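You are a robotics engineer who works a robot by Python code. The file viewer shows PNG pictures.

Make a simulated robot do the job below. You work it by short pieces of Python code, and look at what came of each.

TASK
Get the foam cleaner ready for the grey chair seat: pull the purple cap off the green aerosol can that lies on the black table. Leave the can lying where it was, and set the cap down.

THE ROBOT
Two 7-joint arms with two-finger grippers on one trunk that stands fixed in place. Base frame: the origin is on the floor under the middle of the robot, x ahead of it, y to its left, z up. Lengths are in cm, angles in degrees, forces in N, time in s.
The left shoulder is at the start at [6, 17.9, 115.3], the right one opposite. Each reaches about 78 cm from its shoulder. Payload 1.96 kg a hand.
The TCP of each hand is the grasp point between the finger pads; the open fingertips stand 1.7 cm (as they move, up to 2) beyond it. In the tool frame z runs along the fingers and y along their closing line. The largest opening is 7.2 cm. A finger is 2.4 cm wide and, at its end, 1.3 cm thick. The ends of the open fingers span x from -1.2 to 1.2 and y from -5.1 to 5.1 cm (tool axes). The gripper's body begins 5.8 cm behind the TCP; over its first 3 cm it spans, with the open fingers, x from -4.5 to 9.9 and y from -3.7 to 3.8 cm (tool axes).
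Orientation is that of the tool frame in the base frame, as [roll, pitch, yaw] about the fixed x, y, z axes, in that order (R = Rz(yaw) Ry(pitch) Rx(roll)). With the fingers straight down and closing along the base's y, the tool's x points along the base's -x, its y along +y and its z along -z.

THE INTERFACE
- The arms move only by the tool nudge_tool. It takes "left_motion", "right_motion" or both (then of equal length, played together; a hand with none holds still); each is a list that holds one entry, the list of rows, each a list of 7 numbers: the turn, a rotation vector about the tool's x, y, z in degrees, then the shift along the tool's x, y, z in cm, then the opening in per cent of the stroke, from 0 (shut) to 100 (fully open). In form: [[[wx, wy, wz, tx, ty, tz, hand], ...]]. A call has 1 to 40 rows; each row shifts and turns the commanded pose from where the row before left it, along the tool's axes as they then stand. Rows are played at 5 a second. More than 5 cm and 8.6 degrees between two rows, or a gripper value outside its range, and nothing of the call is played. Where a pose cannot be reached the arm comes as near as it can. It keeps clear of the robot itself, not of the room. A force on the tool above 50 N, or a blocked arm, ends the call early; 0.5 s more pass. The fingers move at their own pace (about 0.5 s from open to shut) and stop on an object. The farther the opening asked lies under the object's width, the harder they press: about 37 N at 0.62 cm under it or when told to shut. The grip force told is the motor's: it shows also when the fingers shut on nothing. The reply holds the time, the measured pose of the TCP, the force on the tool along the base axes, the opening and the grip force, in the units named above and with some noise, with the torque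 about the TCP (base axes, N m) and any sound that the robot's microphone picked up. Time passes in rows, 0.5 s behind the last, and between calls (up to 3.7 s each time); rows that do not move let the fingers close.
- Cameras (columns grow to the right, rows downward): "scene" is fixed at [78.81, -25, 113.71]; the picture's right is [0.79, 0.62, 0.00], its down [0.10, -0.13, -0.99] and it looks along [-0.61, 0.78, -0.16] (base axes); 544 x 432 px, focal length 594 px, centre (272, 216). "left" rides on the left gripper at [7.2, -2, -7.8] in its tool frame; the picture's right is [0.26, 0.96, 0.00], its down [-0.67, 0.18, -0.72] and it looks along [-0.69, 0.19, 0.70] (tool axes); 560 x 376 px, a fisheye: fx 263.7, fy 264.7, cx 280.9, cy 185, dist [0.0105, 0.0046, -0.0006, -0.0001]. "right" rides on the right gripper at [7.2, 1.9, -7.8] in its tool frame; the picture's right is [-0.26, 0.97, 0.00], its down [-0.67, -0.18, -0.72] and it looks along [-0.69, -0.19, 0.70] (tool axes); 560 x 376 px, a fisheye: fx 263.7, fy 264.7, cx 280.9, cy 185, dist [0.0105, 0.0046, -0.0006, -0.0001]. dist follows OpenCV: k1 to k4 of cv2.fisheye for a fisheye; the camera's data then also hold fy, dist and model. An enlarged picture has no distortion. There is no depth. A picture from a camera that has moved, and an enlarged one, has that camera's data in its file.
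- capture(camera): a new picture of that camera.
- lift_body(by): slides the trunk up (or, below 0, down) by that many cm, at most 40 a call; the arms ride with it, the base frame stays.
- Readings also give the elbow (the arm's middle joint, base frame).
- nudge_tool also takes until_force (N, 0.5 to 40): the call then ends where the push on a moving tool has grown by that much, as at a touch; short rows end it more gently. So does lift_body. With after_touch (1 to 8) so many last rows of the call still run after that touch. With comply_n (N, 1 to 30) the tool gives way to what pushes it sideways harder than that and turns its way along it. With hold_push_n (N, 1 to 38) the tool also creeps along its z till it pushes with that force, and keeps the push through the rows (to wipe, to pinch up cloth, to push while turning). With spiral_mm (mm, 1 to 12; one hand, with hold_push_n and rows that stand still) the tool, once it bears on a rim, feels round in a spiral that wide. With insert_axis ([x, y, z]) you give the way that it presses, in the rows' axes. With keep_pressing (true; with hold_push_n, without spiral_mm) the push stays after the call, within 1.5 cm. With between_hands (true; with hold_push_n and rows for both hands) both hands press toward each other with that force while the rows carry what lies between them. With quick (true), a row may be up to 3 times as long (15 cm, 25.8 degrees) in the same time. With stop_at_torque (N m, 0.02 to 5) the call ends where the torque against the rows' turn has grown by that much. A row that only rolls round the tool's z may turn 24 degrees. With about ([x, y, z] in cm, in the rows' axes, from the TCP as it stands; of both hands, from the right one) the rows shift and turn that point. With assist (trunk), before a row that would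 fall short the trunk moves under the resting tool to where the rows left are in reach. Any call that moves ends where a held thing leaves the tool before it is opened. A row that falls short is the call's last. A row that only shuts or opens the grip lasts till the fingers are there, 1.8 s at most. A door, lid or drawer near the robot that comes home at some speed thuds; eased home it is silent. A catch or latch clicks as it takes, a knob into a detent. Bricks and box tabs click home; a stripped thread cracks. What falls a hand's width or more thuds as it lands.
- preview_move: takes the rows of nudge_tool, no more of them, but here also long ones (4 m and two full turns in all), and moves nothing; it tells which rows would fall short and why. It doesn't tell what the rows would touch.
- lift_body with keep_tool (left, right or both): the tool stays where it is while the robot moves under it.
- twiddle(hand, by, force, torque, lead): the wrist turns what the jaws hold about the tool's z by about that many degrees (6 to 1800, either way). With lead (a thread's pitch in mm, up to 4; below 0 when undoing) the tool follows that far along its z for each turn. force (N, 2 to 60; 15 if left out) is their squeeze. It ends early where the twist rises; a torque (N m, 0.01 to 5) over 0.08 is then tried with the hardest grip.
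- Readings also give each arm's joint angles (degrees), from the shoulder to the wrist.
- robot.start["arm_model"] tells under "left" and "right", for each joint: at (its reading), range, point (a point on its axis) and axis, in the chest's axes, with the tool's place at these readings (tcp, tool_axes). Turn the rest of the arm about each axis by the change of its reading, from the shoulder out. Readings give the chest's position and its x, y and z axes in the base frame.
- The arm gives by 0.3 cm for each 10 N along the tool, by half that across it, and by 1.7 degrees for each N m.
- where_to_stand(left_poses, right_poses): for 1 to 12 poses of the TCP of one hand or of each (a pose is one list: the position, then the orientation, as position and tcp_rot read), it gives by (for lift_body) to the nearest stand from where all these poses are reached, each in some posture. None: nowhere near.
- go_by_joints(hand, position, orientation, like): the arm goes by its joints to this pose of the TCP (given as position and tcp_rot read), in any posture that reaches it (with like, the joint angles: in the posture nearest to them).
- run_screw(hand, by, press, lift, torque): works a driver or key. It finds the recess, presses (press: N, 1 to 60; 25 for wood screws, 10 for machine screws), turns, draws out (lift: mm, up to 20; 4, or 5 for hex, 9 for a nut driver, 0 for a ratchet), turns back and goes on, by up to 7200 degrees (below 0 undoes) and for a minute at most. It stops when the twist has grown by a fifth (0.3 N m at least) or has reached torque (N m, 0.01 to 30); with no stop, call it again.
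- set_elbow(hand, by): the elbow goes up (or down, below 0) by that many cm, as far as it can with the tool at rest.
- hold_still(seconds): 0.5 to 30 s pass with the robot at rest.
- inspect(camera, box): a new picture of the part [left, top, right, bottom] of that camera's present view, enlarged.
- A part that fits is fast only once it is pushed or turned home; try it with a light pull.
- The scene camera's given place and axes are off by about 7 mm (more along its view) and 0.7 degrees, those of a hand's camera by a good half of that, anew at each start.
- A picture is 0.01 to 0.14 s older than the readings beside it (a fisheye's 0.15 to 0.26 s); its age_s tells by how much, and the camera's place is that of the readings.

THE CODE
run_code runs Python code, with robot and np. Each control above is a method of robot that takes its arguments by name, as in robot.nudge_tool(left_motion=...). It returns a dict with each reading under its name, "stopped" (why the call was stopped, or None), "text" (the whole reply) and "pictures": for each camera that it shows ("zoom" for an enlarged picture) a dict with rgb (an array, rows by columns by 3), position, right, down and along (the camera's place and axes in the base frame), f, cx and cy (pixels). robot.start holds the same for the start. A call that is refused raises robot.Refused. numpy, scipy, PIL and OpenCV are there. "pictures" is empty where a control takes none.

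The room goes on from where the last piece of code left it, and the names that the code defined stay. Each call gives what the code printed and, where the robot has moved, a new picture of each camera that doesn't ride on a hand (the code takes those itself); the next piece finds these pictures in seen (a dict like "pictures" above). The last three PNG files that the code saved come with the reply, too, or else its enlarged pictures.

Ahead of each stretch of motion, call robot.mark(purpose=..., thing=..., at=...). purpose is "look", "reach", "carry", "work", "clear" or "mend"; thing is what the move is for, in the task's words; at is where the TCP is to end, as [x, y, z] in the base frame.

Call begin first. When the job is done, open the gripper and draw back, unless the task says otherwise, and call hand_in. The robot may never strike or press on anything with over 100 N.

Request:
begin()

```text
The code runs in /workdir/runs/start0.
time_s: 0.0
left_position: [6.79, 52.69, 101.52]
left_tcp_rot: [180.0, -0.1, -180.0]
left_contact_force: [-0.3, -0.4, 0.0]
left_ft_torque: [-0.03, 0.0, -0.01]
left_finger_gap: 7.22
left_gripper_force: 0.1
left_joint angles: [86.1, 15.1, -3.0, 120.7, 1.1, 44.2, -89.7]
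left_elbow: [6.57, 27.99, 140.44]
right_position: [40.1, 1.84, 101.95]
right_tcp_rot: [-179.9, 0.0, 180.0]
right_contact_force: [0.3, 0.1, -0.9]
right_ft_torque: [0.0, 0.02, 0.04]
right_finger_gap: 7.19
right_gripper_force: 0.1
right_joint angles: [-34.7, 22.6, -5.5, 108.8, 2.7, 48.7, 27.8]
right_elbow: [17.4, -10.27, 138.73]
trunk travel left (down, up): [-69.8, 29.2]
chest position: [0.04, 0.1, 115.27]
chest axes: [[1.0, 0.0, -0.0006], [0.0, 1.0, -0.0015], [0.0006, 0.0015, 1.0]]
at 0 s; pictures: scene
```

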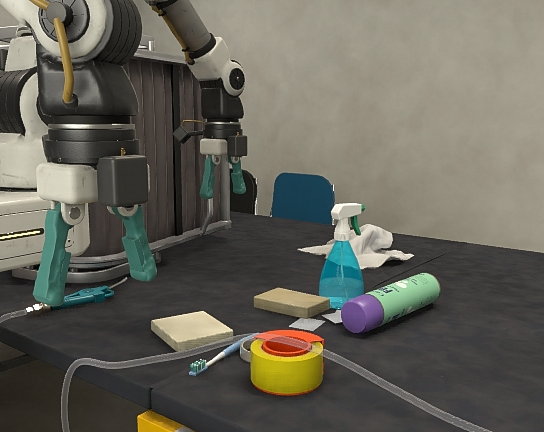

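```python
from PIL import Image
import json
print(robot.start.keys())
print(robot.start['arm_model'])
def save(p,name,s=1):
    im=Image.fromarray(np.asarray(p['rgb']).astype(np.uint8))
    if s!=1: im=im.resize((int(im.width*s),int(im.height*s)),Image.LANCZOS)
    im.save(name)
def meta(p): return {k:v for k,v in p.items() if k!='rgb'}
S0=robot.capture(camera='scene')['pictures']['scene']; print(meta(S0))
R0=robot.capture(camera='right')['pictures']['right']; print(meta(R0))
L0=robot.capture(camera='left')['pictures']['left']; print(meta(L0))
z=robot.inspect(camera='scene',box=[300,230,460,357])['pictures']; print(z.keys()); Z0=z['zoom']; print(meta(Z0),Z0['rgb'].shape)
save(Z0,'z.png');save(R0,'r.png',2);save(L0,'l.png',2)
```

```text
dict_keys(['stopped', 'text', 'time_s', 'left_position', 'left_tcp_rot', 'left_contact_force', 'left_ft_torque', 'left_finger_gap', 'left_gripper_force', 'left_joint angles', 'left_elbow', 'right_position', 'right_tcp_rot', 'right_contact_force', 'right_ft_torque', 'right_finger_gap', 'right_gripper_force', 'right_joint angles', 'right_elbow', 'trunk travel left (down, up)', 'chest position', 'chest axes', 'pictures', 'arm_model'])
{'left': {'at': [86.07, 15.05, -2.95, 120.66, 1.07, 44.21, -89.68], 'range': [[-129.0, 129.0], [-18.0, 155.0], [-147.0, 147.0], [2.0, 147.0], [-164.0, 164.0], [-115.0, 55.0], [-172.0, 172.0]], 'point': [[5.94, 17.7, -9.93], [5.93, 17.68, 0.07], [6.07, 19.77, 7.89], [6.45, 27.98, 25.25], [6.56, 37.45, 20.51], [6.65, 52.35, 5.3], [6.65, 52.37, -1.7]], 'axis': [[-0.0006, -0.0015, 1.0], [-0.9976, 0.0685, -0.0005], [-0.0172, -0.2577, -0.9661], [-0.9997, 0.0188, 0.0128], [-0.004, -0.6995, 0.7146], [-1.0, 0.0055, -0.0003], [-0.0003, -0.0031, 1.0]], 'slides': [False, False, False, False, False, False, False], 'tcp': [6.66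, 52.41, -13.5], 'tool_axes': [[-1.0, -0.0002, -0.0003], [-0.0002, 1.0, 0.0031], [0.0003, 0.0031, -1.0]]}, 'right': {'at': [-34.7, 22.6, -5.48, 108.8, 2.74, 48.69, 27.84], 'range': [[-129.0, 129.0], [-18.0, 155.0], [-147.0, 147.0], [2.0, 147.0], [-164.0, 164.0], [-115.0, 55.0], [-172.0, 172.0]], 'point': [[5.94, -18.01, -9.98], [5.93, -18.03, 0.02], [8.48, -16.27, 7.5], [17.24, -10.62, 23.63], [25.84, -5.89, 19.63], [40.0, 1.59, 5.61], [40.01, 1.6, -1.39]], 'axis': [[0.0006, 0.0015, -1.0], [-0.5693, 0.8221, 0.0009], [0.3154, 0.2175, 0.9237], [-0.4943, 0.8686, -0.0357], [0.6652, 0.3515, -0.6587], [-0.467, 0.8843, 0.0002], [0.0016, 0.0011, -1.0]], 'slides': [False, False, False, False, False, False, False], 'tcp': [40.03, 1.61, -13.19], 'tool_axes': [[-1.0, 0.0, -0.0016], [0.0, 1.0, 0.0011], [0.0016, 0.0011, -1.0]]}}
{'position': array([ 78.81, -25.  , 113.71]), 'right': array([0.7883, 0.6153, 0.    ]), 'down': array([ 0.1003, -0.1285, -0.9866]), 'along': array([-0.6071,  0.7777, -0.163 ]), 'f': 593.5, 'cx': 272.0, 'cy': 216.0, 'age_s': 0.097}
{'position': array([ 33.  ,   3.83, 109.85]), 'right': array([ 0.2612,  0.9653, -0.0038]), 'down': array([ 0.6747, -0.1798,  0.7159]), 'along': array([ 0.6903, -0.1896, -0.6982]), 'f': 263.7, 'cx': 280.9, 'cy': 185.0, 'fy': 264.7, 'dist': array([ 0.0105,  0.0046, -0.0006, -0.0001]), 'model': 'fisheye', 'age_s': 0.168}
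{'position': array([ -0.34,  50.87, 109.33]), 'right': array([-2.615e-01,  9.652e-01,  8.000e-04]), 'down': array([0.6757, 0.1825, 0.7142]), 'along': array([ 0.6892,  0.1872, -0.6999]), 'f': 263.7, 'cx': 280.9, 'cy': 185.0, 'fy': 264.7, 'dist': array([ 0.0105,  0.0046, -0.0006, -0.0001]), 'model': 'fisheye', 'age_s': 0.181}
dict_keys(['zoom'])
{'position': array([ 78.81, -25.  , 113.71]), 'right': array([0.7883, 0.6153, 0.    ]), 'down': array([ 0.1003, -0.1285, -0.9866]), 'along': array([-0.6071,  0.7777, -0.163 ]), 'f': 2017.7, 'cx': -95.2, 'cy': -47.5, 'age_s': 0.097} (432, 544, 3)
at 0 s; pictures: z.png, r.png, l.png
```

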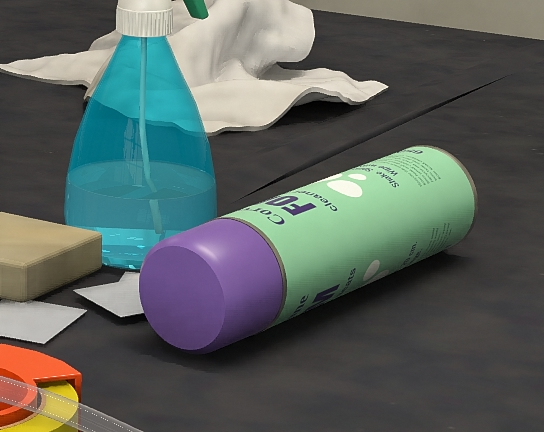

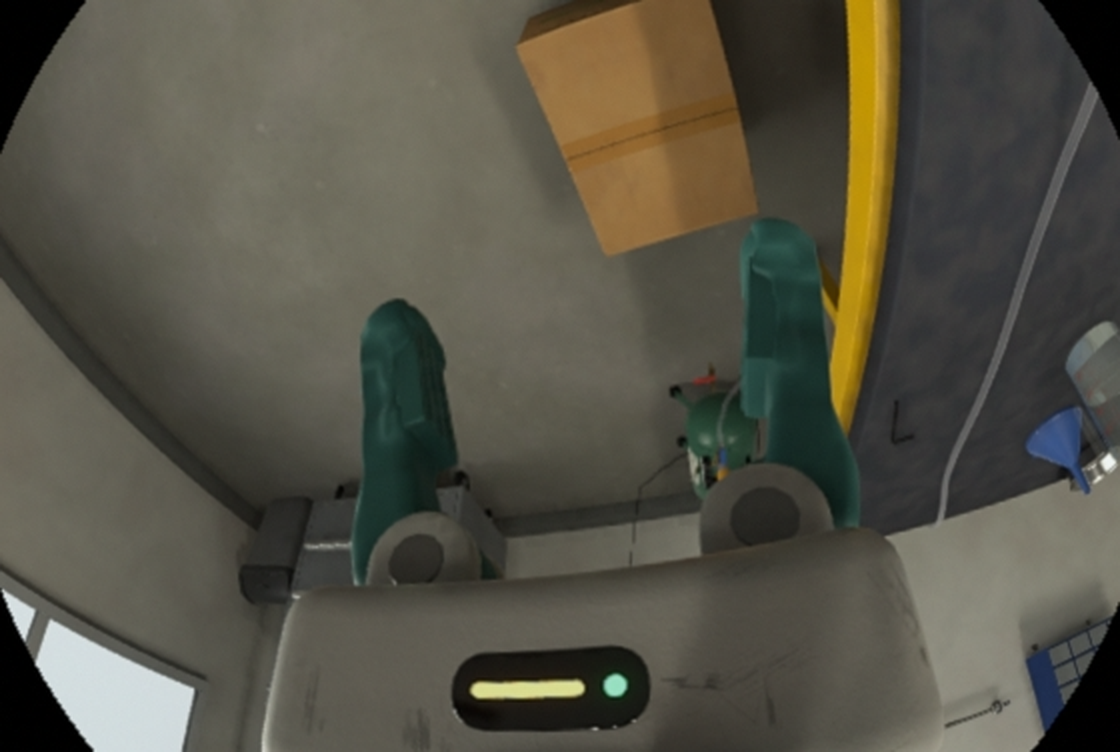

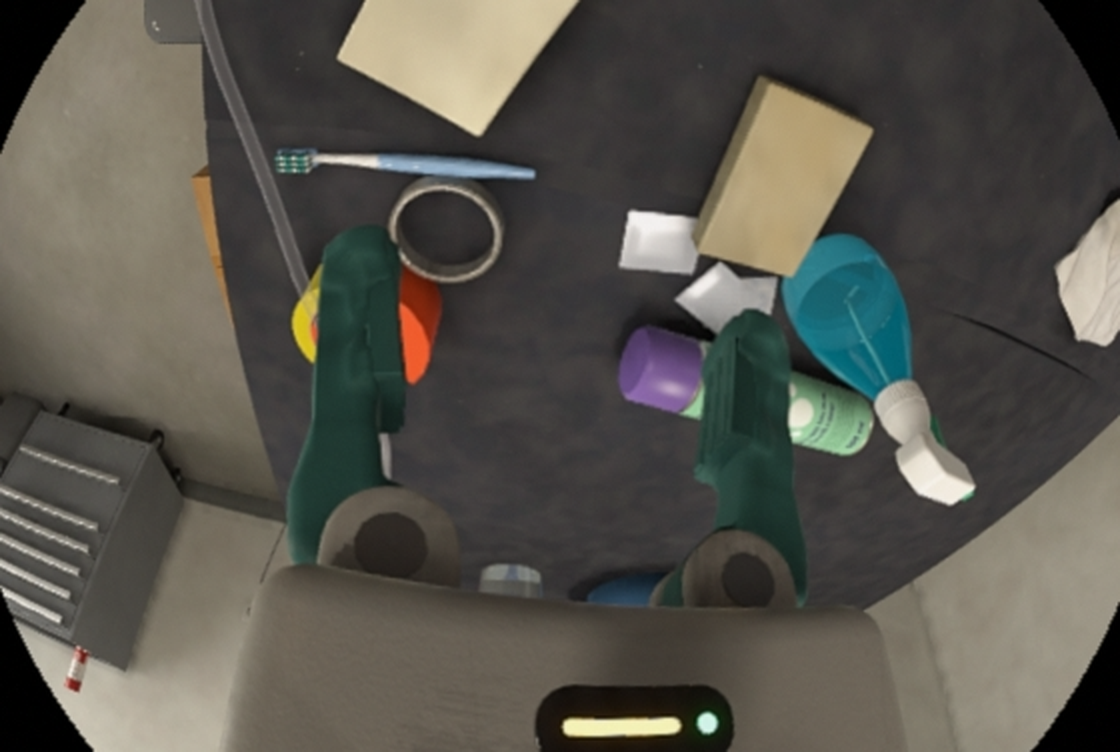

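```python
import cv2
np.set_printoptions(precision=2,suppress=True)
def ray(p,u,v):
    if p.get('model')=='fisheye':
        K=np.array([[p['f'],0,p['cx']],[0,p['fy'],p['cy']],[0,0,1.]])
        x,y=cv2.fisheye.undistortPoints(np.array([[[u,v]]],float),K,np.array(p['dist'],float))[0,0]
    else:
        x=(u-p['cx'])/p['f'];y=(v-p['cy'])/p.get('fy',p['f'])
    d=x*np.array(p['right'])+y*np.array(p['down'])+np.array(p['along'])
    return np.array(p['position'],float),d/np.linalg.norm(d)
def proj(p,P):
    P=np.atleast_2d(np.array(P,float))-p['position']
    c=np.c_[P@p['right'],P@p['down'],P@p['along']]
    if p.get('model')=='fisheye':
        r=np.hypot(c[:,0],c[:,1]);th=np.arctan2(r,c[:,2]);k=p['dist']
        td=th*(1+k[0]*th**2+k[1]*th**4+k[2]*th**6+k[3]*th**8)
        return np.c_[p['cx']+p['f']*td*c[:,0]/r,p['cy']+p['fy']*td*c[:,1]/r]
    return np.c_[p['cx']+p['f']*c[:,0]/c[:,2],p['cy']+p.get('fy',p['f'])*c[:,1]/c[:,2]]
def tri(*rs):
    A=np.zeros((3,3));b=np.zeros(3)
    for o,d in rs:
        M=np.eye(3)-np.outer(d,d);A+=M;b+=M@o
    X=np.linalg.solve(A,b)
    return X,[round(float(np.linalg.norm(np.cross(X-o,d))),2) for o,d in rs]
def onz(p,u,v,z):
    o,d=ray(p,u,v);return o+d*(z-o[2])/d[2]
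print('cap end',tri(ray(Z0,182,298),ray(L0,630/2,365/2)))
print('brush head',tri(ray(S0,197,367),ray(L0,293/2,161/2)))
print('sponge corner',tri(ray(S0,233,331),ray(L0,479/2,135/2)))
print('paper corner',tri(ray(S0,312,331),ray(L0,620/2,267/2)))
print('paper corner',tri(ray(S0,325.5,321),ray(L0,695/2,274/2)))
ZL=robot.inspect(camera='left',box=[290,120,470,241])['pictures']['zoom'];print(meta(ZL),ZL['rgb'].shape)
save(ZL,'zl.png',2);save(S0,'s.png',2);save(Z0,'z.png',2)
```

```text
cap end (array([27.75, 64.29, 78.57]), [0.14, 0.14])
brush head (array([16.92, 35.72, 76.07]), [0.07, 0.07])
sponge corner (array([12.43, 48.91, 76.95]), [0.02, 0.02])
paper corner (array([20.85, 61.28, 75.32]), [0.1, 0.1])
paper corner (array([19.8 , 67.35, 75.3 ]), [0.06, 0.06])
{'position': array([ -0.34,  50.87, 109.33]), 'right': array([-0.26,  0.97,  0.  ]), 'down': array([0.68, 0.18, 0.71]), 'along': array([ 0.69,  0.19, -0.7 ]), 'f': 657.6, 'cx': -22.8, 'cy': 294.3, 'age_s': 0.181} (560, 560, 3)
at 0 s; pictures: zl.png, s.png, z.png
```

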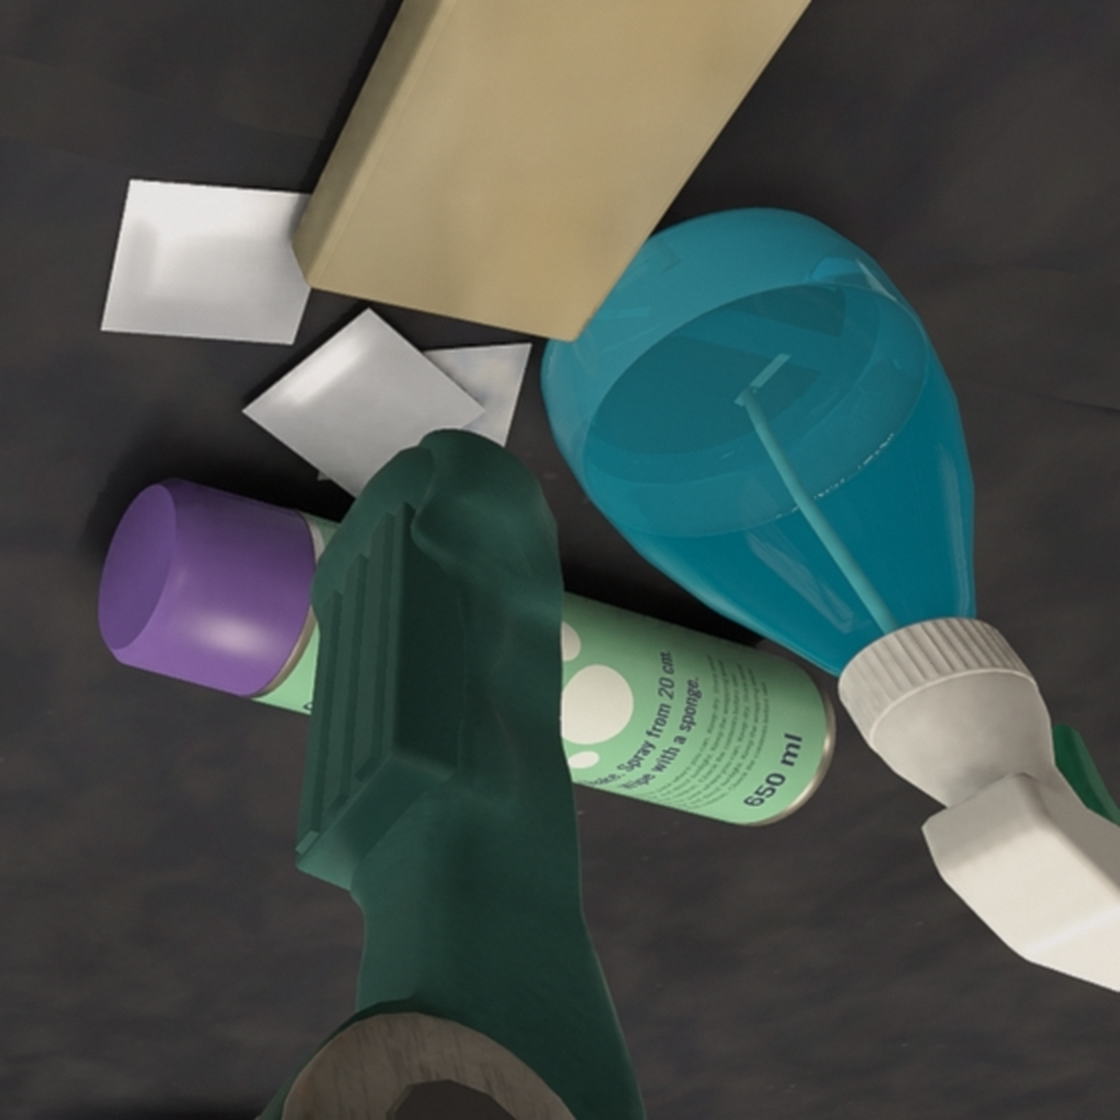

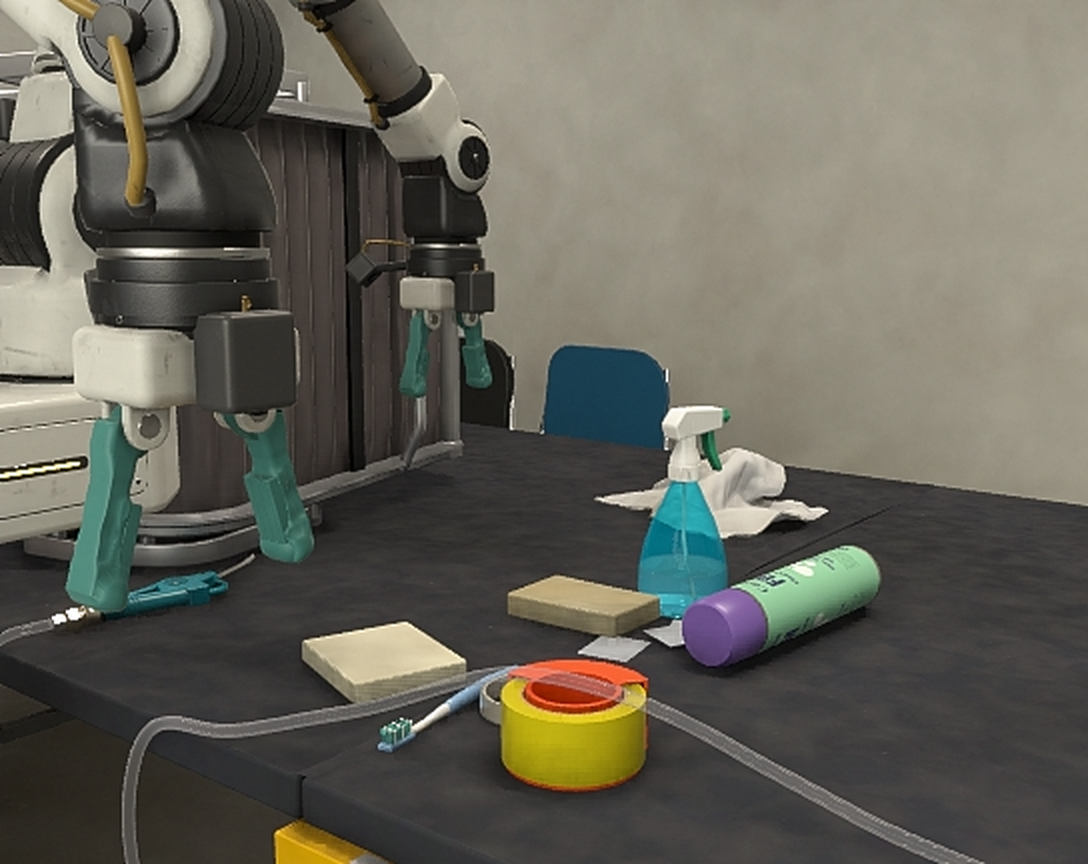

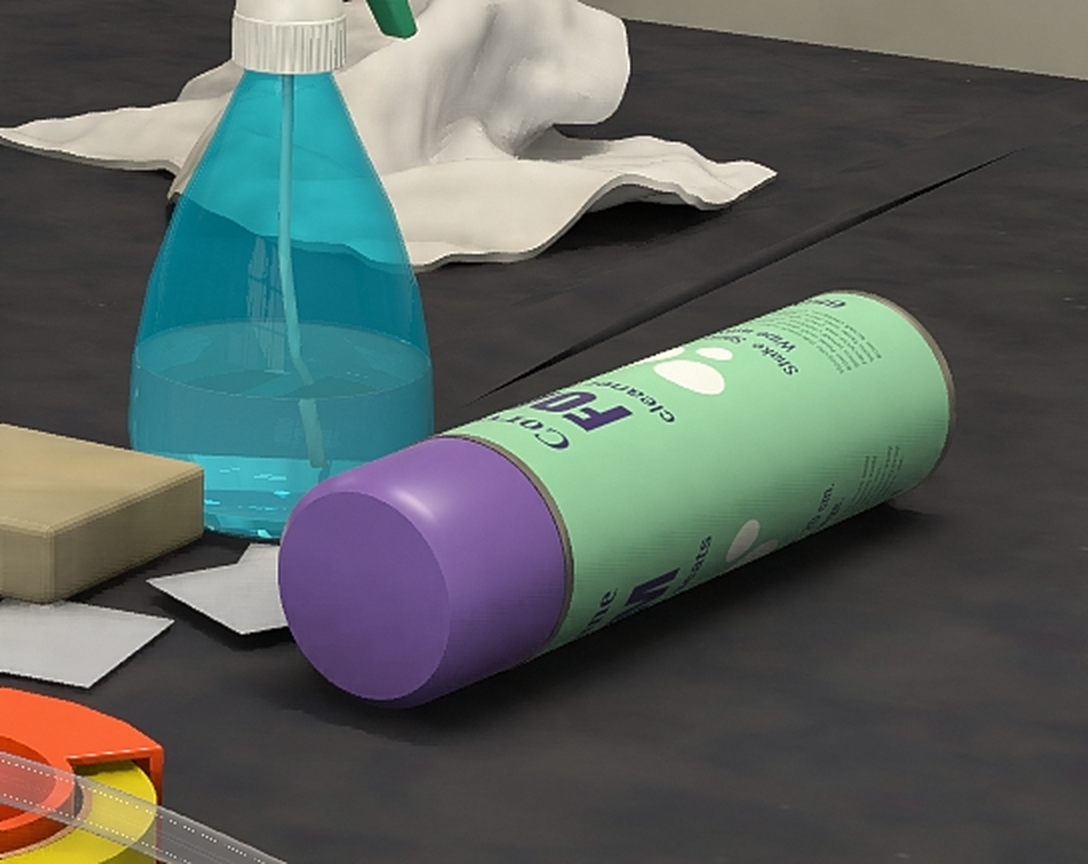

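```python
from scipy.optimize import least_squares
from scipy.spatial.transform import Rotation as Rot
def circ(c,a,r,n=720):
    a=a/np.linalg.norm(a);u=np.cross(a,[0,0,1.]) if abs(a[2])<0.9 else np.cross(a,[1.,0,0]);u/=np.linalg.norm(u);v=np.cross(a,u)
    t=np.linspace(0,2*np.pi,n);return c+r*(np.outer(np.cos(t),u)+np.outer(np.sin(t),v))
def dcurve(p,pts3,uv):
    q=proj(p,pts3);return [np.min(np.linalg.norm(q-np.array(w),axis=1)) for w in uv]
h=lambda L:[((u+.5)/2-.5,(v+.5)/2-.5) for u,v in L]
sil_s=h([(480,419),(600,372),(800,297),(600,628),(750,560),(890,497)])
sil_l=h([(320,517),(580,596),(700,632),(780,656),(290,709),(600,789),(720,820)])
face_s=h([(279,580),(350,492),(420,526),(450,610),(435,672),(380,700),(310,660),(300,510)])
face_l=h([(160,484),(176,530),(160,605),(120,650),(100,600),(120,525)])
rim_s=h([(450,436),(510,455),(550,505),(567,570),(555,635)])
rim_l=h([(306,520),(314,560),(310,615),(285,668),(255,694)])
bot_s=h([(850,290),(910,315),(946,360),(956,410),(935,470)])
bot_l=h([(820,675),(836,730),(820,785),(780,820)])
def res(x):
    c=x[:3];a=np.array([np.sin(x[3]),np.cos(x[3]),0]);r=x[4];L=x[5];lc=x[6];rf=x[7]
    Zs=dict(Z0);Zs['position']=Z0['position']+x[8]*Z0['right']+x[9]*Z0['down']
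    o=[]
    for p,uv in((Zs,sil_s),(ZL,sil_l)):
        for u,v in uv:
            oo,d=ray(p,u,v);n=np.cross(d,a);n/=np.linalg.norm(n);o.append((abs((oo-c)@n)-r)*15)
    o+=dcurve(Zs,circ(c,a,rf),face_s)+dcurve(ZL,circ(c,a,rf),face_l)
    o+=dcurve(Zs,circ(c+a*lc,a,r),rim_s)+dcurve(ZL,circ(c+a*lc,a,r),rim_l)
    o+=dcurve(Zs,circ(c+a*L,a,r),bot_s)+dcurve(ZL,circ(c+a*L,a,r),bot_l)
    o+=[x[8]*1,x[9]*1]
    return np.array(o)
f=least_squares(res,[27.75,64.3,78.5,0,3.3,26,5,2.8,0,0]);print(f.x,np.degrees(f.x[3]),np.abs(f.fun).max(),f.fun.std())
print('bottle collar',tri(ray(Z0,145,22),ray(ZL,935/2,680/2)))
print('bottle head',tri(ray(S0,347,205),ray(L0,940/2,475/2)))
print('nozzle',tri(ray(S0,363,207),ray(L0,968/2,495/2)))
print('tube end',tri(ray(Z0,158,232),ray(ZL,785/2,358/2)))
for n,uv in dict(edge1=(203,60),edge2=(225,300),edge3=(280,500),ring=(446,230),brushend=(535,174),tapebase=(410,300),far1=(900,590),far2=(1100,440)).items(): print(n,onz(L0,uv[0]/2,uv[1]/2,75.2))
for n,uv in dict(edge1=(0,650),edge2=(300,780),edge3=(490,862),tapefront=(572,790),tapeL=(502,765),tapeR=(645,765),hose=(760,755),hose2=(900,825),hose3=(1000,860)).items(): print(n,onz(S0,uv[0]/2,uv[1]/2,75.2))
a=robot.inspect(camera='scene',box=[170,300,370,432])['pictures']['zoom'];save(a,'a.png',2)
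b=robot.inspect(camera='left',box=[90,60,300,300])['pictures']['zoom'];save(b,'b.png',2)
c=robot.inspect(camera='right',box=[380,0,560,290])['pictures']['zoom'];save(c,'c.png',2)
```

```text
[27.43 64.59 78.55  0.1   3.28 26.07  4.7   2.8  -0.   -0.18] 5.446627058716485 1.4174556904204763 0.4735152735997066
bottle collar (array([16.19, 78.96, 89.5 ]), [0.02, 0.02])
bottle head (array([16.41, 79.8 , 95.65]), [0.39, 0.39])
nozzle (array([17.69, 84.65, 95.36]), [0.22, 0.22])
tube end (array([15.98, 81.73, 75.73]), [0.25, 0.25])
edge1 [10.14 27.86 75.2 ]
edge2 [32.49 27.39 75.2 ]
edge3 [69.88 27.51 75.2 ]
ring [21.1 47.7 75.2]
brushend [15.07 53.14 75.2 ]
tapebase [28.52 45.53 75.2 ]
far1 [ 85.13 158.94  75.2 ]
far2 [ 25.18 159.98  75.2 ]
edge1 [-27.48  27.82  75.2 ]
edge2 [15.82 27.24 75.2 ]
edge3 [33.92 27.03 75.2 ]
tapefront [32.13 38.   75.2 ]
tapeL [25.67 38.04 75.2 ]
tapeR [33.99 44.53 75.2 ]
hose [39.86 51.28 75.2 ]
hose2 [52.27 47.33 75.2 ]
hose3 [58.91 46.84 75.2 ]
at 0 s; pictures: a.png, b.png, c.png
```

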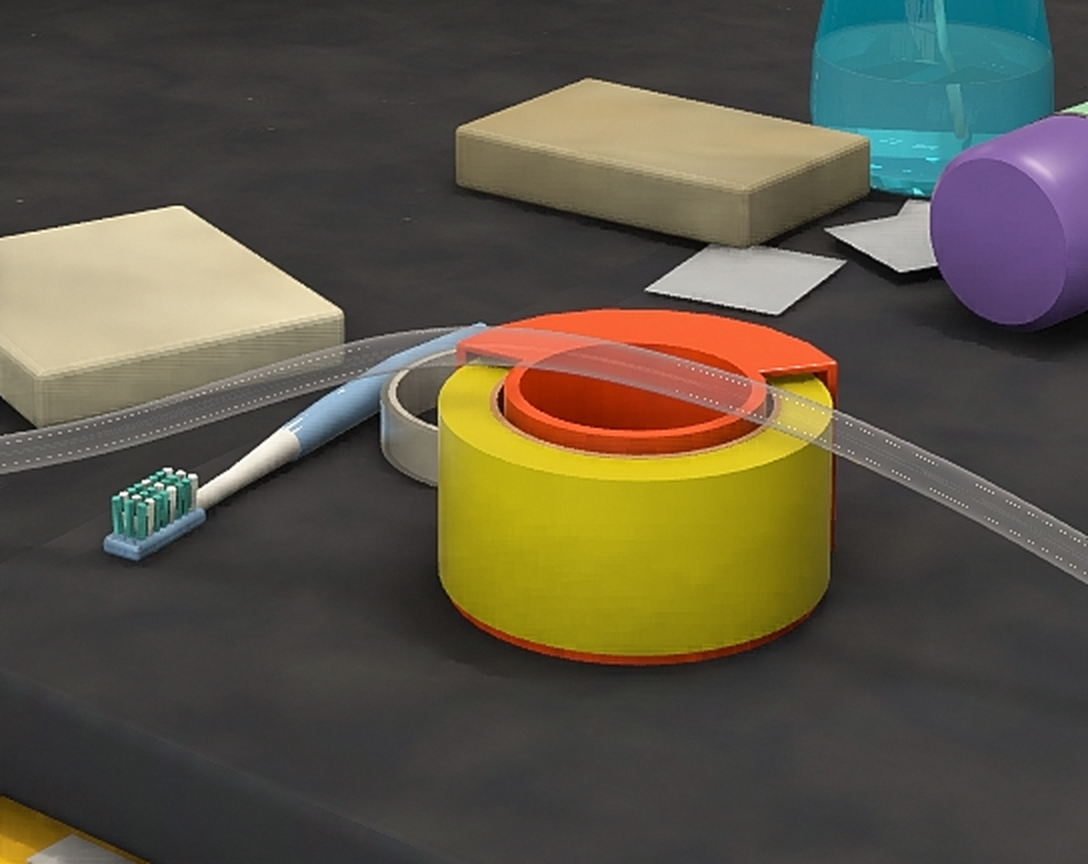

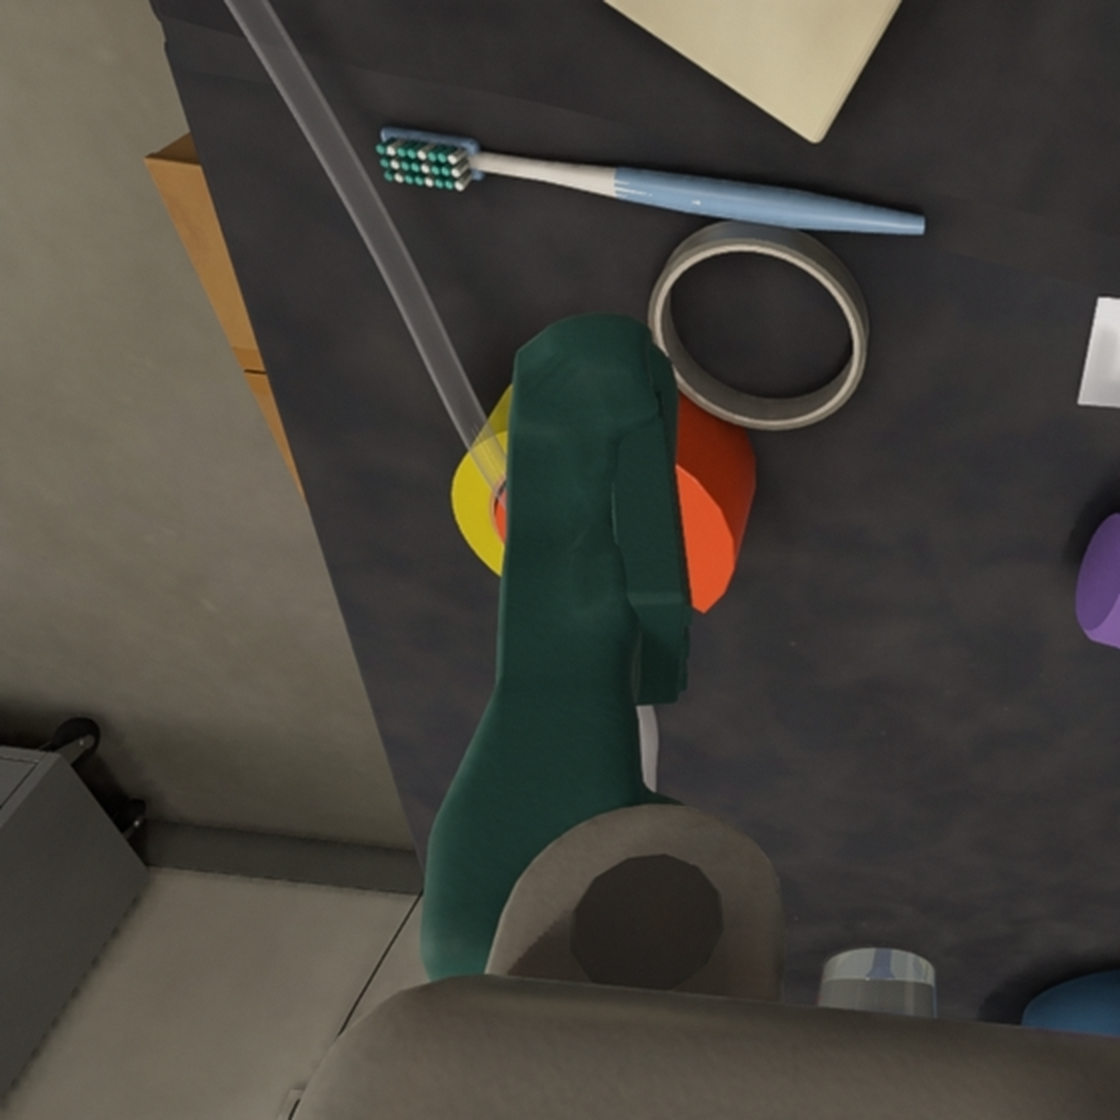

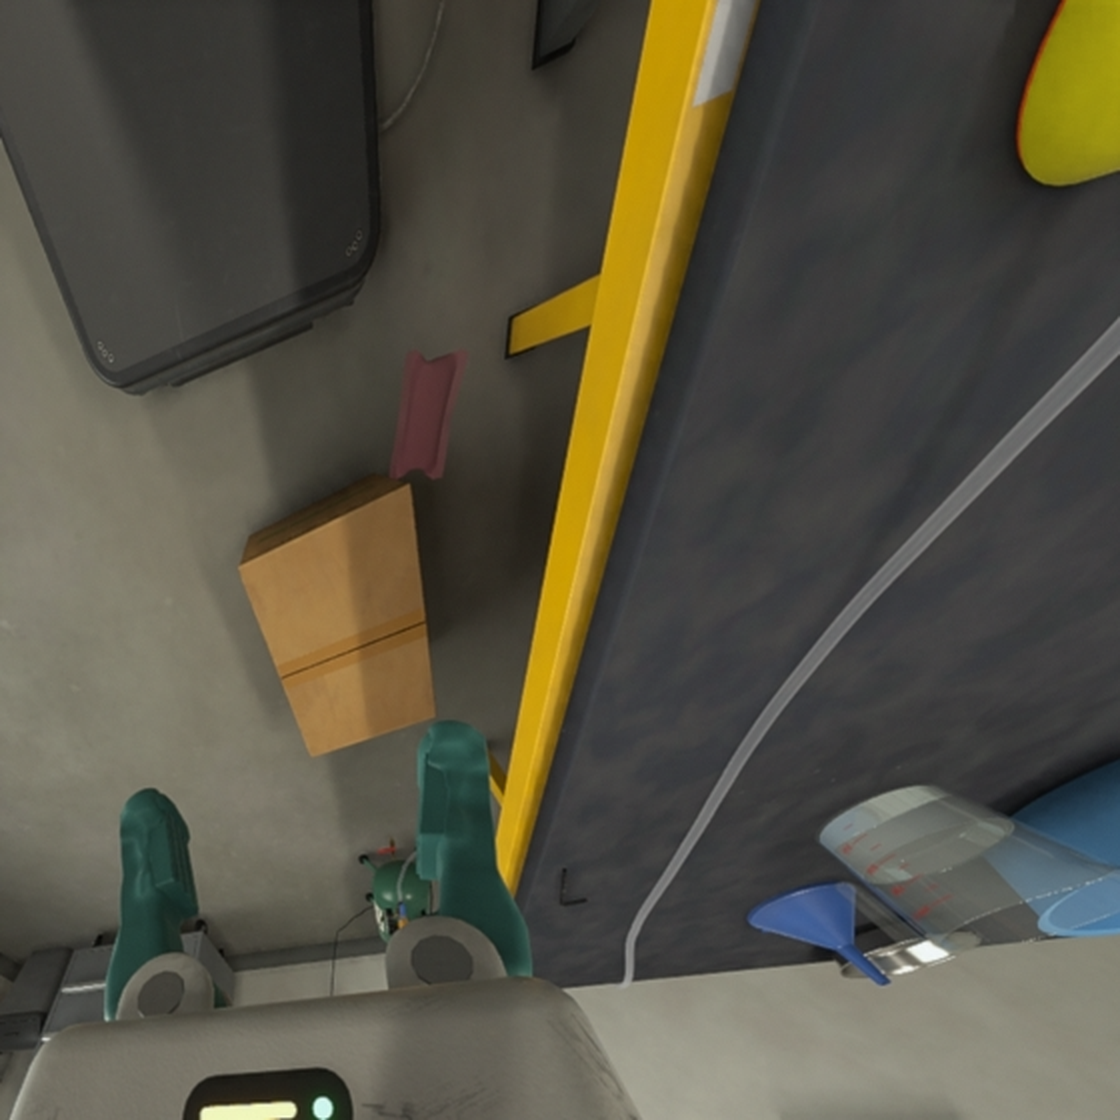

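```python
AM=robot.start['arm_model']
def fk(hand,q,chest=(0.04,0.1,115.27),full=False):
    m=AM[hand];R=np.eye(3);t=np.zeros(3);pts=[]
    for i in range(7):
        p=np.array(m['point'][i]);a=np.array(m['axis'][i]);a=a/np.linalg.norm(a)
        pts.append(R@p+t+chest)
        Ri=Rot.from_rotvec(a*np.radians(q[i]-m['at'][i])).as_matrix()
        t=R@(p-Ri@p)+t;R=R@Ri
    P=R@np.array(m['tcp'])+t+chest;RT=R@np.array(m['tool_axes']).T
    return (P,RT,np.array(pts)) if full else (P,RT)
def ik(hand,P,R,q0,dz=0,w=0.002,marg=2):
    rg=np.array(AM[hand]['range']);lo=rg[:,0]+marg;hi=rg[:,1]-marg
    ch=np.array([0.04,0.1,115.27+dz]);q0=np.clip(q0,lo+.01,hi-.01)
    def r(q):
        p,Rq=fk(hand,q,ch);return np.r_[p-P,np.degrees(Rot.from_matrix(Rq@R.T).as_rotvec())*0.5,w*(q-q0)]
    s=least_squares(r,q0,bounds=(lo,hi),max_nfev=60);return s.x,np.linalg.norm(s.fun[:6])
def rpy(R): return Rot.from_matrix(R).as_euler('xyz',degrees=True)
def Rof(e): return Rot.from_euler('xyz',e,degrees=True).as_matrix()
C0=f.x[:3].copy();A0=np.array([np.sin(f.x[3]),np.cos(f.x[3]),0]);UP=np.array([0,0,1.])
def Rgrasp(a,tilt,camout=True):
    t=np.radians(tilt);z=a*np.sin(t)-UP*np.cos(t);x=a*np.cos(t)+UP*np.sin(t)
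    if not camout:x=-x
    return np.c_[x,np.cross(z,x),z]
rng=np.random.default_rng(0)
for s in(10,12,14):
  for tilt in(10,20,25):
    P=C0+A0*s+[0,0,0.4];R=Rgrasp(A0,tilt)
    print(s,tilt,robot.where_to_stand(left_poses=[list(P)+list(rpy(R))])['text'])
P=C0+A0*12.5+[0,0,.4];R=Rgrasp(A0,22)
for dz in(-10,-18,-26):
  for k in range(8):
    rg=np.array(AM['left']['range']);q,e=ik('left',P,R,rng.uniform(rg[:,0],rg[:,1]),dz)
    if e<0.3:print(dz,q,round(e,2),fk('left',q,np.array([0,0,115.27+dz]),True)[2][3])
```

```text
10 10 by: None
10 20 by: -20.0
10 25 by: -20.0
12 10 by: None
12 20 by: None
12 25 by: -20.0
14 10 by: None
14 20 by: None
14 25 by: None
-10 [  83.59   86.75   52.85   38.1   -71.89   53.   -140.73] 0.01 [ 11.69  44.27 104.82]
-10 [ 78.88 116.21 145.    38.02  21.28 -76.42  27.13] 0.0 [12.79 42.3  96.  ]
-10 [  59.71   80.03  -21.58   38.04 -162.    -43.2    13.68] 0.0 [ 18.52  41.75 106.88]
-10 [  49.13   89.27  -61.01   38.13 -114.51  -51.27    1.31] 0.01 [ 21.31  40.09 104.04]
-10 [  48.72   90.08  -63.45   38.08 -111.81  -52.01    0.94] 0.01 [ 21.41  40.01 103.79]
-18 [  56.31   70.06  -28.17   43.84   24.06   49.19 -170.  ] 0.0 [ 19.22  40.55 103.71]
-18 [  44.25   96.74 -103.     43.85  -75.05  -72.12   -2.41] 0.0 [22.84 38.87 94.98]
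-18 [ 90.49  87.51  81.64  43.85  83.66 -68.92  40.57] 0.0 [ 9.12 44.69 98.05]
-18 [  58.21   69.19  -22.96   43.83 -162.    -48.59   12.13] 0.0 [ 18.67  40.79 103.99]
-18 [ 87.33  78.61  59.46  43.87 106.29 -60.77  39.79] 0.01 [ 10.15  44.31 100.99]
-18 [ 73.56  68.35  16.15  43.8  152.96 -49.6   28.53] 0.0 [ 14.3   42.63 104.25]
-18 [  67.41   67.52    0.55   43.81   -9.28   48.02 -157.79] 0.0 [ 16.05  41.9  104.5 ]
-26 [ 84.02  68.6   50.98  40.43 121.14 -65.59  34.2 ] 0.0 [11.3  43.17 97.2 ]
-26 [ 45.49  85.72 -98.18  40.5  -86.   -76.64  -1.53] 0.01 [22.33 39.25 91.88]
at 0 s; pictures: scene
```

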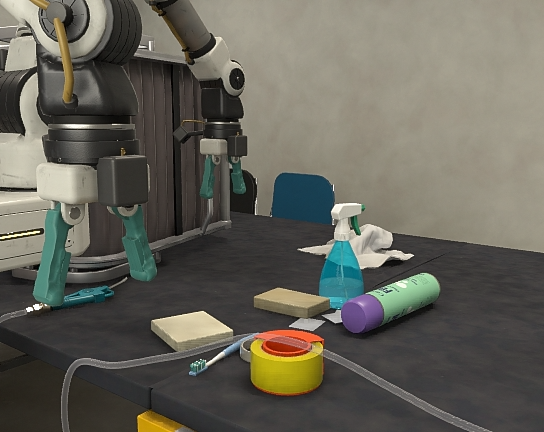

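```python
from PIL import ImageDraw
def overlay(p,curves,name,s=2):
    im=Image.fromarray(np.asarray(p['rgb']).astype(np.uint8));im=im.resize((im.width*s,im.height*s),Image.LANCZOS);d=ImageDraw.Draw(im)
    for c,col in curves:
        for u,v in (proj(p,c)+.5)*s-.5: d.ellipse([u-1,v-1,u+1,v+1],fill=col)
    im.save(name)
a=robot.inspect(camera='scene',box=[0,130,300,432])['pictures']['zoom']
overlay(a,[(circ(np.array([6,17.8,z]),UP,6,60),'red') for z in(103,96,81)],'a.png')
for q4 in(2,10,15,20,25,30,35,40,45,50):
    q=np.array(AM['left']['at']);q[3]=q4;pts=fk('left',q,np.zeros(3),True)[2];print(q4,np.linalg.norm(pts[5]-pts[1]).round(2))
for s in(11.5,12.5,13.5):
 for tilt in (22,25):
  for dz in(-12,-15,-18):
    q,e=ik('left',C0+A0*s+[0,0,.5],Rgrasp(A0,tilt),np.array([67,67,0,44,-9,48,-158.]),dz);print(s,tilt,dz,q,round(e,2))
# hose
hs=[(65,400),(68,376),(80,362),(100,363),(125,364),(160,359),(200,349),(230,340),(255,336),(280,339),(310,347)]
hs=np.array(hs,float);hs=np.c_[np.interp(np.linspace(0,10,200),range(11),hs[:,0]),np.interp(np.linspace(0,10,200),range(11),hs[:,1])]
for uv in[(203,5),(222,65),(250,140),(275,210),(300,280)]:
    print(min((tri(ray(L0,uv[0]/2,uv[1]/2),ray(S0,*w)) for w in hs),key=lambda t:t[1][0]))
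for uv in[(1100,340),(950,505),(800,670)]: print(onz(c,uv[0]/2,uv[1]/2,75.7))
```

```text
2 58.41
10 58.68
15 58.7
20 58.61
25 58.42
30 58.11
35 57.69
40 57.16
45 56.53
50 55.79
11.5 22 -12 [  66.59   71.49   -0.67   47.65   -9.24   40.28 -156.16] 0.0
11.5 22 -15 [  66.68   67.42   -0.44   49.53   -9.14   42.46 -156.6 ] 0.0
11.5 22 -18 [  66.79   63.91   -0.19   50.33   -9.     45.15 -157.11] 0.0
11.5 25 -12 [  65.52   69.31   -2.25   52.68   -9.99   34.73 -154.28] 0.0
11.5 25 -15 [  65.66   65.23   -1.9    54.47   -9.95   36.98 -154.83] 0.0
11.5 25 -18 [  65.84   61.65   -1.51   55.31   -9.86   39.69 -155.44] 0.0
12.5 22 -12 [  67.1    75.18   -0.23   40.59   -9.04   43.59 -157.15] 0.0
12.5 22 -15 [  67.16   70.95   -0.07   42.87   -8.93   45.52 -157.52] 0.0
12.5 22 -18 [  67.24   67.41    0.13   43.83   -8.79   48.09 -157.98] 0.0
12.5 25 -12 [  66.19   72.4    -1.67   46.69   -9.85   37.54 -155.24] 0.0
12.5 25 -15 [  66.29   68.24   -1.4    48.75   -9.77   39.62 -155.75] 0.0
12.5 25 -18 [  66.42   64.66   -1.08   49.7    -9.66   42.22 -156.32] 0.0
13.5 22 -12 [  67.55   80.28    0.22   30.91   -8.75   48.1  -158.34] 0.0
13.5 22 -15 [  67.58   75.55    0.31   34.21   -8.68   49.51 -158.58] 0.0
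13.5 22 -18 [  67.63   71.87    0.46   35.52   -8.55   51.87 -158.97] 0.0
13.5 25 -12 [  66.81   76.21   -1.11   39.39   -9.65   40.96 -156.33] 0.0
13.5 25 -15 [  66.87   71.85   -0.91   41.92   -9.56   42.76 -156.75] 0.0
13.5 25 -18 [  66.96   68.21   -0.66   43.06   -9.43   45.23 -157.27] 0.0
(array([ 5.94, 28.54, 76.15]), [0.03, 0.03])
(array([ 9.97, 30.58, 76.84]), [0.05, 0.05])
(array([14.66, 33.37, 78.16]), [0.07, 0.07])
(array([18.98, 36.02, 79.77]), [0.05, 0.05])
(array([23.3 , 38.34, 81.37]), [0.02, 0.02])
[40.89 47.26 75.7 ]
[47.46 45.72 75.7 ]
[57.92 43.25 75.7 ]
at 0 s; pictures: a.png
```

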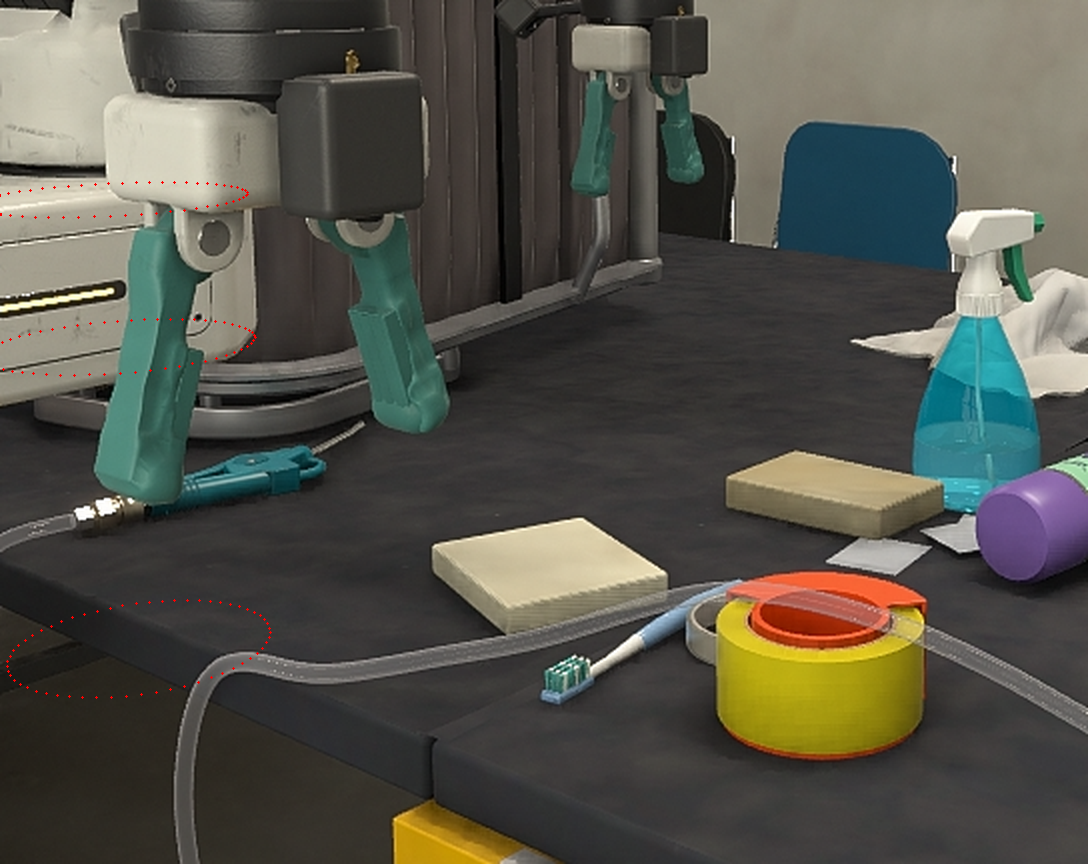

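```python
st=robot.start
def pose(r,h): return np.array(r[h+'_position'],float),Rof(r[h+'_tcp_rot'])
PL,RL=pose(st,'left');PR,RR=pose(st,'right')
for (u,v),x in[((415,505),1.1),((405,750),1.1),((325,600),-1.1),((297,862),-1.1),((425,440),.6)]:
    o,d=ray(ZL,u/2,v/2);o=RL.T@(o-PL);d=RL.T@d;print(o+d*(x-o[0])/d[0])
def rows_from(P0,R0,poses):
    rows=[];P=np.array(P0,float);R=R0
    for Pn,Rn,g in poses:
        rows.append([float(v) for v in np.r_[np.degrees(Rot.from_matrix(R.T@Rn).as_rotvec()),R.T@(Pn-P),g]]);P,R=np.array(Pn,float),Rn
    return rows
def slerp(R0,R1,t): return R0@Rot.from_rotvec(Rot.from_matrix(R0.T@R1).as_rotvec()*t).as_matrix()
def ease(t,k=0.25):
    t=np.clip(t,0,1);v=1/(1-k)
    return v*t*t/(2*k) if t<k else (1-v*(1-t)**2/(2*k) if t>1-k else v*(t-k/2))
def bez(pts,t):
    pts=[np.array(p,float) for p in pts]
    while len(pts)>1: pts=[a*(1-t)+b*t for a,b in zip(pts,pts[1:])]
    return pts[0]
def path(pts,R0,R1,n,g,r0=0,r1=1):
    return [(bez(pts,ease(i/n)),slerp(R0,R1,ease((i/n-r0)/(r1-r0))),g) for i in range(1,n+1)]
TILT=23
for SG in(12,12.8,13.5):
    RG=Rgrasp(A0,TILT);PG=C0+A0*SG+[0,0,.4]
    pre=PG-RG[:,2]*7+[0,0,15]
    ps=path([PL,pre],RL,RG,18,100)+path([pre,PG+[0,0,15]],RG,RG,5,100)
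    print(SG,pre,robot.preview_move(left_motion=[rows_from(PL,RL,ps)])['text'])
```

```text
[1.1  3.76 0.29]
[ 1.1   2.96 -2.4 ]
[-1.1   4.28  1.37]
[-1.1   3.33 -1.85]
[0.6  4.61 2.  ]
12 [ 28.31  73.81 100.39] every row is in reach
12.8 [ 28.38  74.61 100.39] every row is in reach
13.5 [ 28.45  75.3  100.39] every row is in reach
at 0 s; pictures: scene
```

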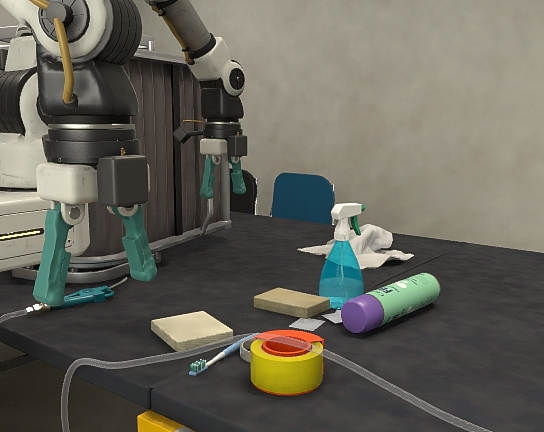

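```python
SG=13.3;RG=Rgrasp(A0,TILT);PG=C0+A0*SG+[0,0,.4]
pre=PG-RG[:,2]*7.5+[0,0,15]
robot.mark(purpose='reach',thing='green aerosol can',at=[float(v) for v in PG])
r=robot.nudge_tool(left_motion=[rows_from(PL,RL,path([PL,(PL+pre)/2+[3,-3,0],pre],RL,RG,17,100))])
print(r['text'])
L1=robot.capture(camera='left')['pictures']['left']
def cancurves(c,a,r=3.28): return [(circ(c+a*s,a,rr,60),'red') for s,rr in((0,2.8),(4.7,r),(26.07,r))]
overlay(L1,cancurves(C0,A0),'l.png')
```

```text
time_s: 4.7
left_position: [28.4, 74.93, 101.12]
left_tcp_rot: [180.0, -22.8, 84.5]
left_contact_force: [-0.2, -0.1, 0.2]
left_ft_torque: [-0.02, -0.01, 0.02]
left_finger_gap: 7.22
left_gripper_force: 0.1
left_joint angles: [74.3, 55.5, 14.8, 59.2, -25.8, 46.3, -148.9]
left_elbow: [13.41, 40.96, 127.61]
right_position: [40.15, 1.84, 101.91]
right_tcp_rot: [-179.8, 0.0, 180.0]
right_contact_force: [0.4, 0.8, 0.2]
right_ft_torque: [-0.01, 0.03, -0.03]
right_finger_gap: 7.19
right_gripper_force: 0.2
right_joint angles: [-34.7, 22.6, -5.5, 108.8, 2.7, 48.7, 27.8]
right_elbow: [17.4, -10.27, 138.73]
left joints allow a turn about the tool's z of: [30.0, -350.0]
trunk travel left (down, up): [-69.8, 29.2]
chest position: [0.07, 0.24, 115.2]
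chest axes: [[1.0, 0.0, -0.0012], [0.0, 1.0, -0.002], [0.0012, 0.002, 1.0]]
at 5 s; pictures: scene, l.png
```

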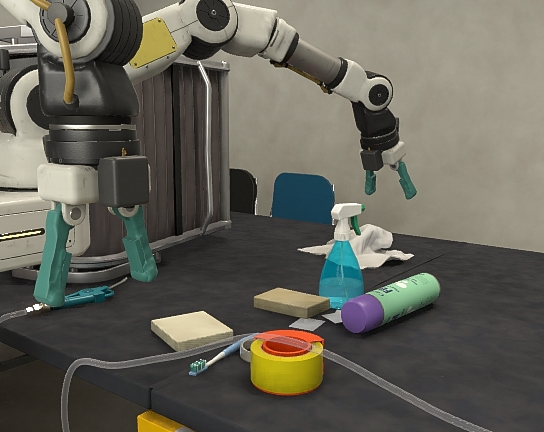

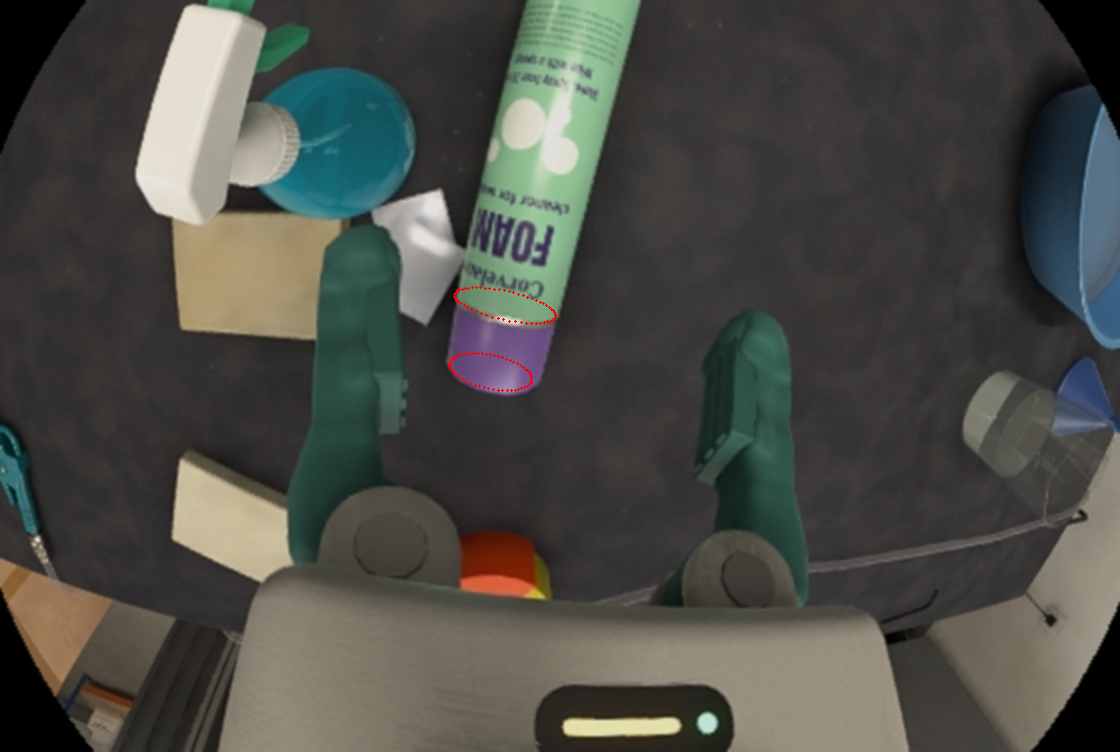

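```python
r=robot.lift_body(by=-15);print(r['text'])
L2=robot.capture(camera='left')['pictures']['left']
def sil(p,c,a,rad,s0=0,s1=26):
    o=p['position']-c;o=o-a*(o@a);D=np.linalg.norm(o);e=o/D;w=np.cross(a,e);ca=rad/D;sa=np.sqrt(1-ca*ca)
    ss=np.linspace(s0,s1,50)[:,None]
    return [(c+a*ss+rad*(ca*e+k*sa*w),'red') for k in(1,-1)]
overlay(L2,cancurves(C0,A0)+sil(L2,C0,A0,3.28),'l.png')
```

```text
time_s: 7.1
left_position: [28.33, 74.78, 86.13]
left_tcp_rot: [180.0, -22.8, 84.5]
left_contact_force: [-0.5, 0.9, 0.5]
left_ft_torque: [0.01, -0.02, -0.01]
left_finger_gap: 7.22
left_gripper_force: 0.0
left_joint angles: [74.7, 55.4, 15.6, 59.4, -26.7, 46.4, -148.5]
left_elbow: [13.28, 40.94, 112.93]
right_position: [40.07, 1.97, 86.97]
right_tcp_rot: [-179.9, 0.0, 180.0]
right_contact_force: [0.5, 0.4, -0.5]
right_ft_torque: [-0.01, 0.01, -0.03]
right_finger_gap: 7.19
right_gripper_force: 0.1
right_joint angles: [-34.7, 22.5, -5.5, 108.8, 2.7, 48.7, 27.9]
right_elbow: [17.2, -10.08, 124.04]
trunk travel left (down, up): [-54.8, 44.2]
chest position: [0.06, 0.08, 100.37]
chest axes: [[1.0, 0.0, -0.0011], [0.0, 1.0, -0.002], [0.0011, 0.002, 1.0]]
at 7 s; pictures: scene, l.png
```

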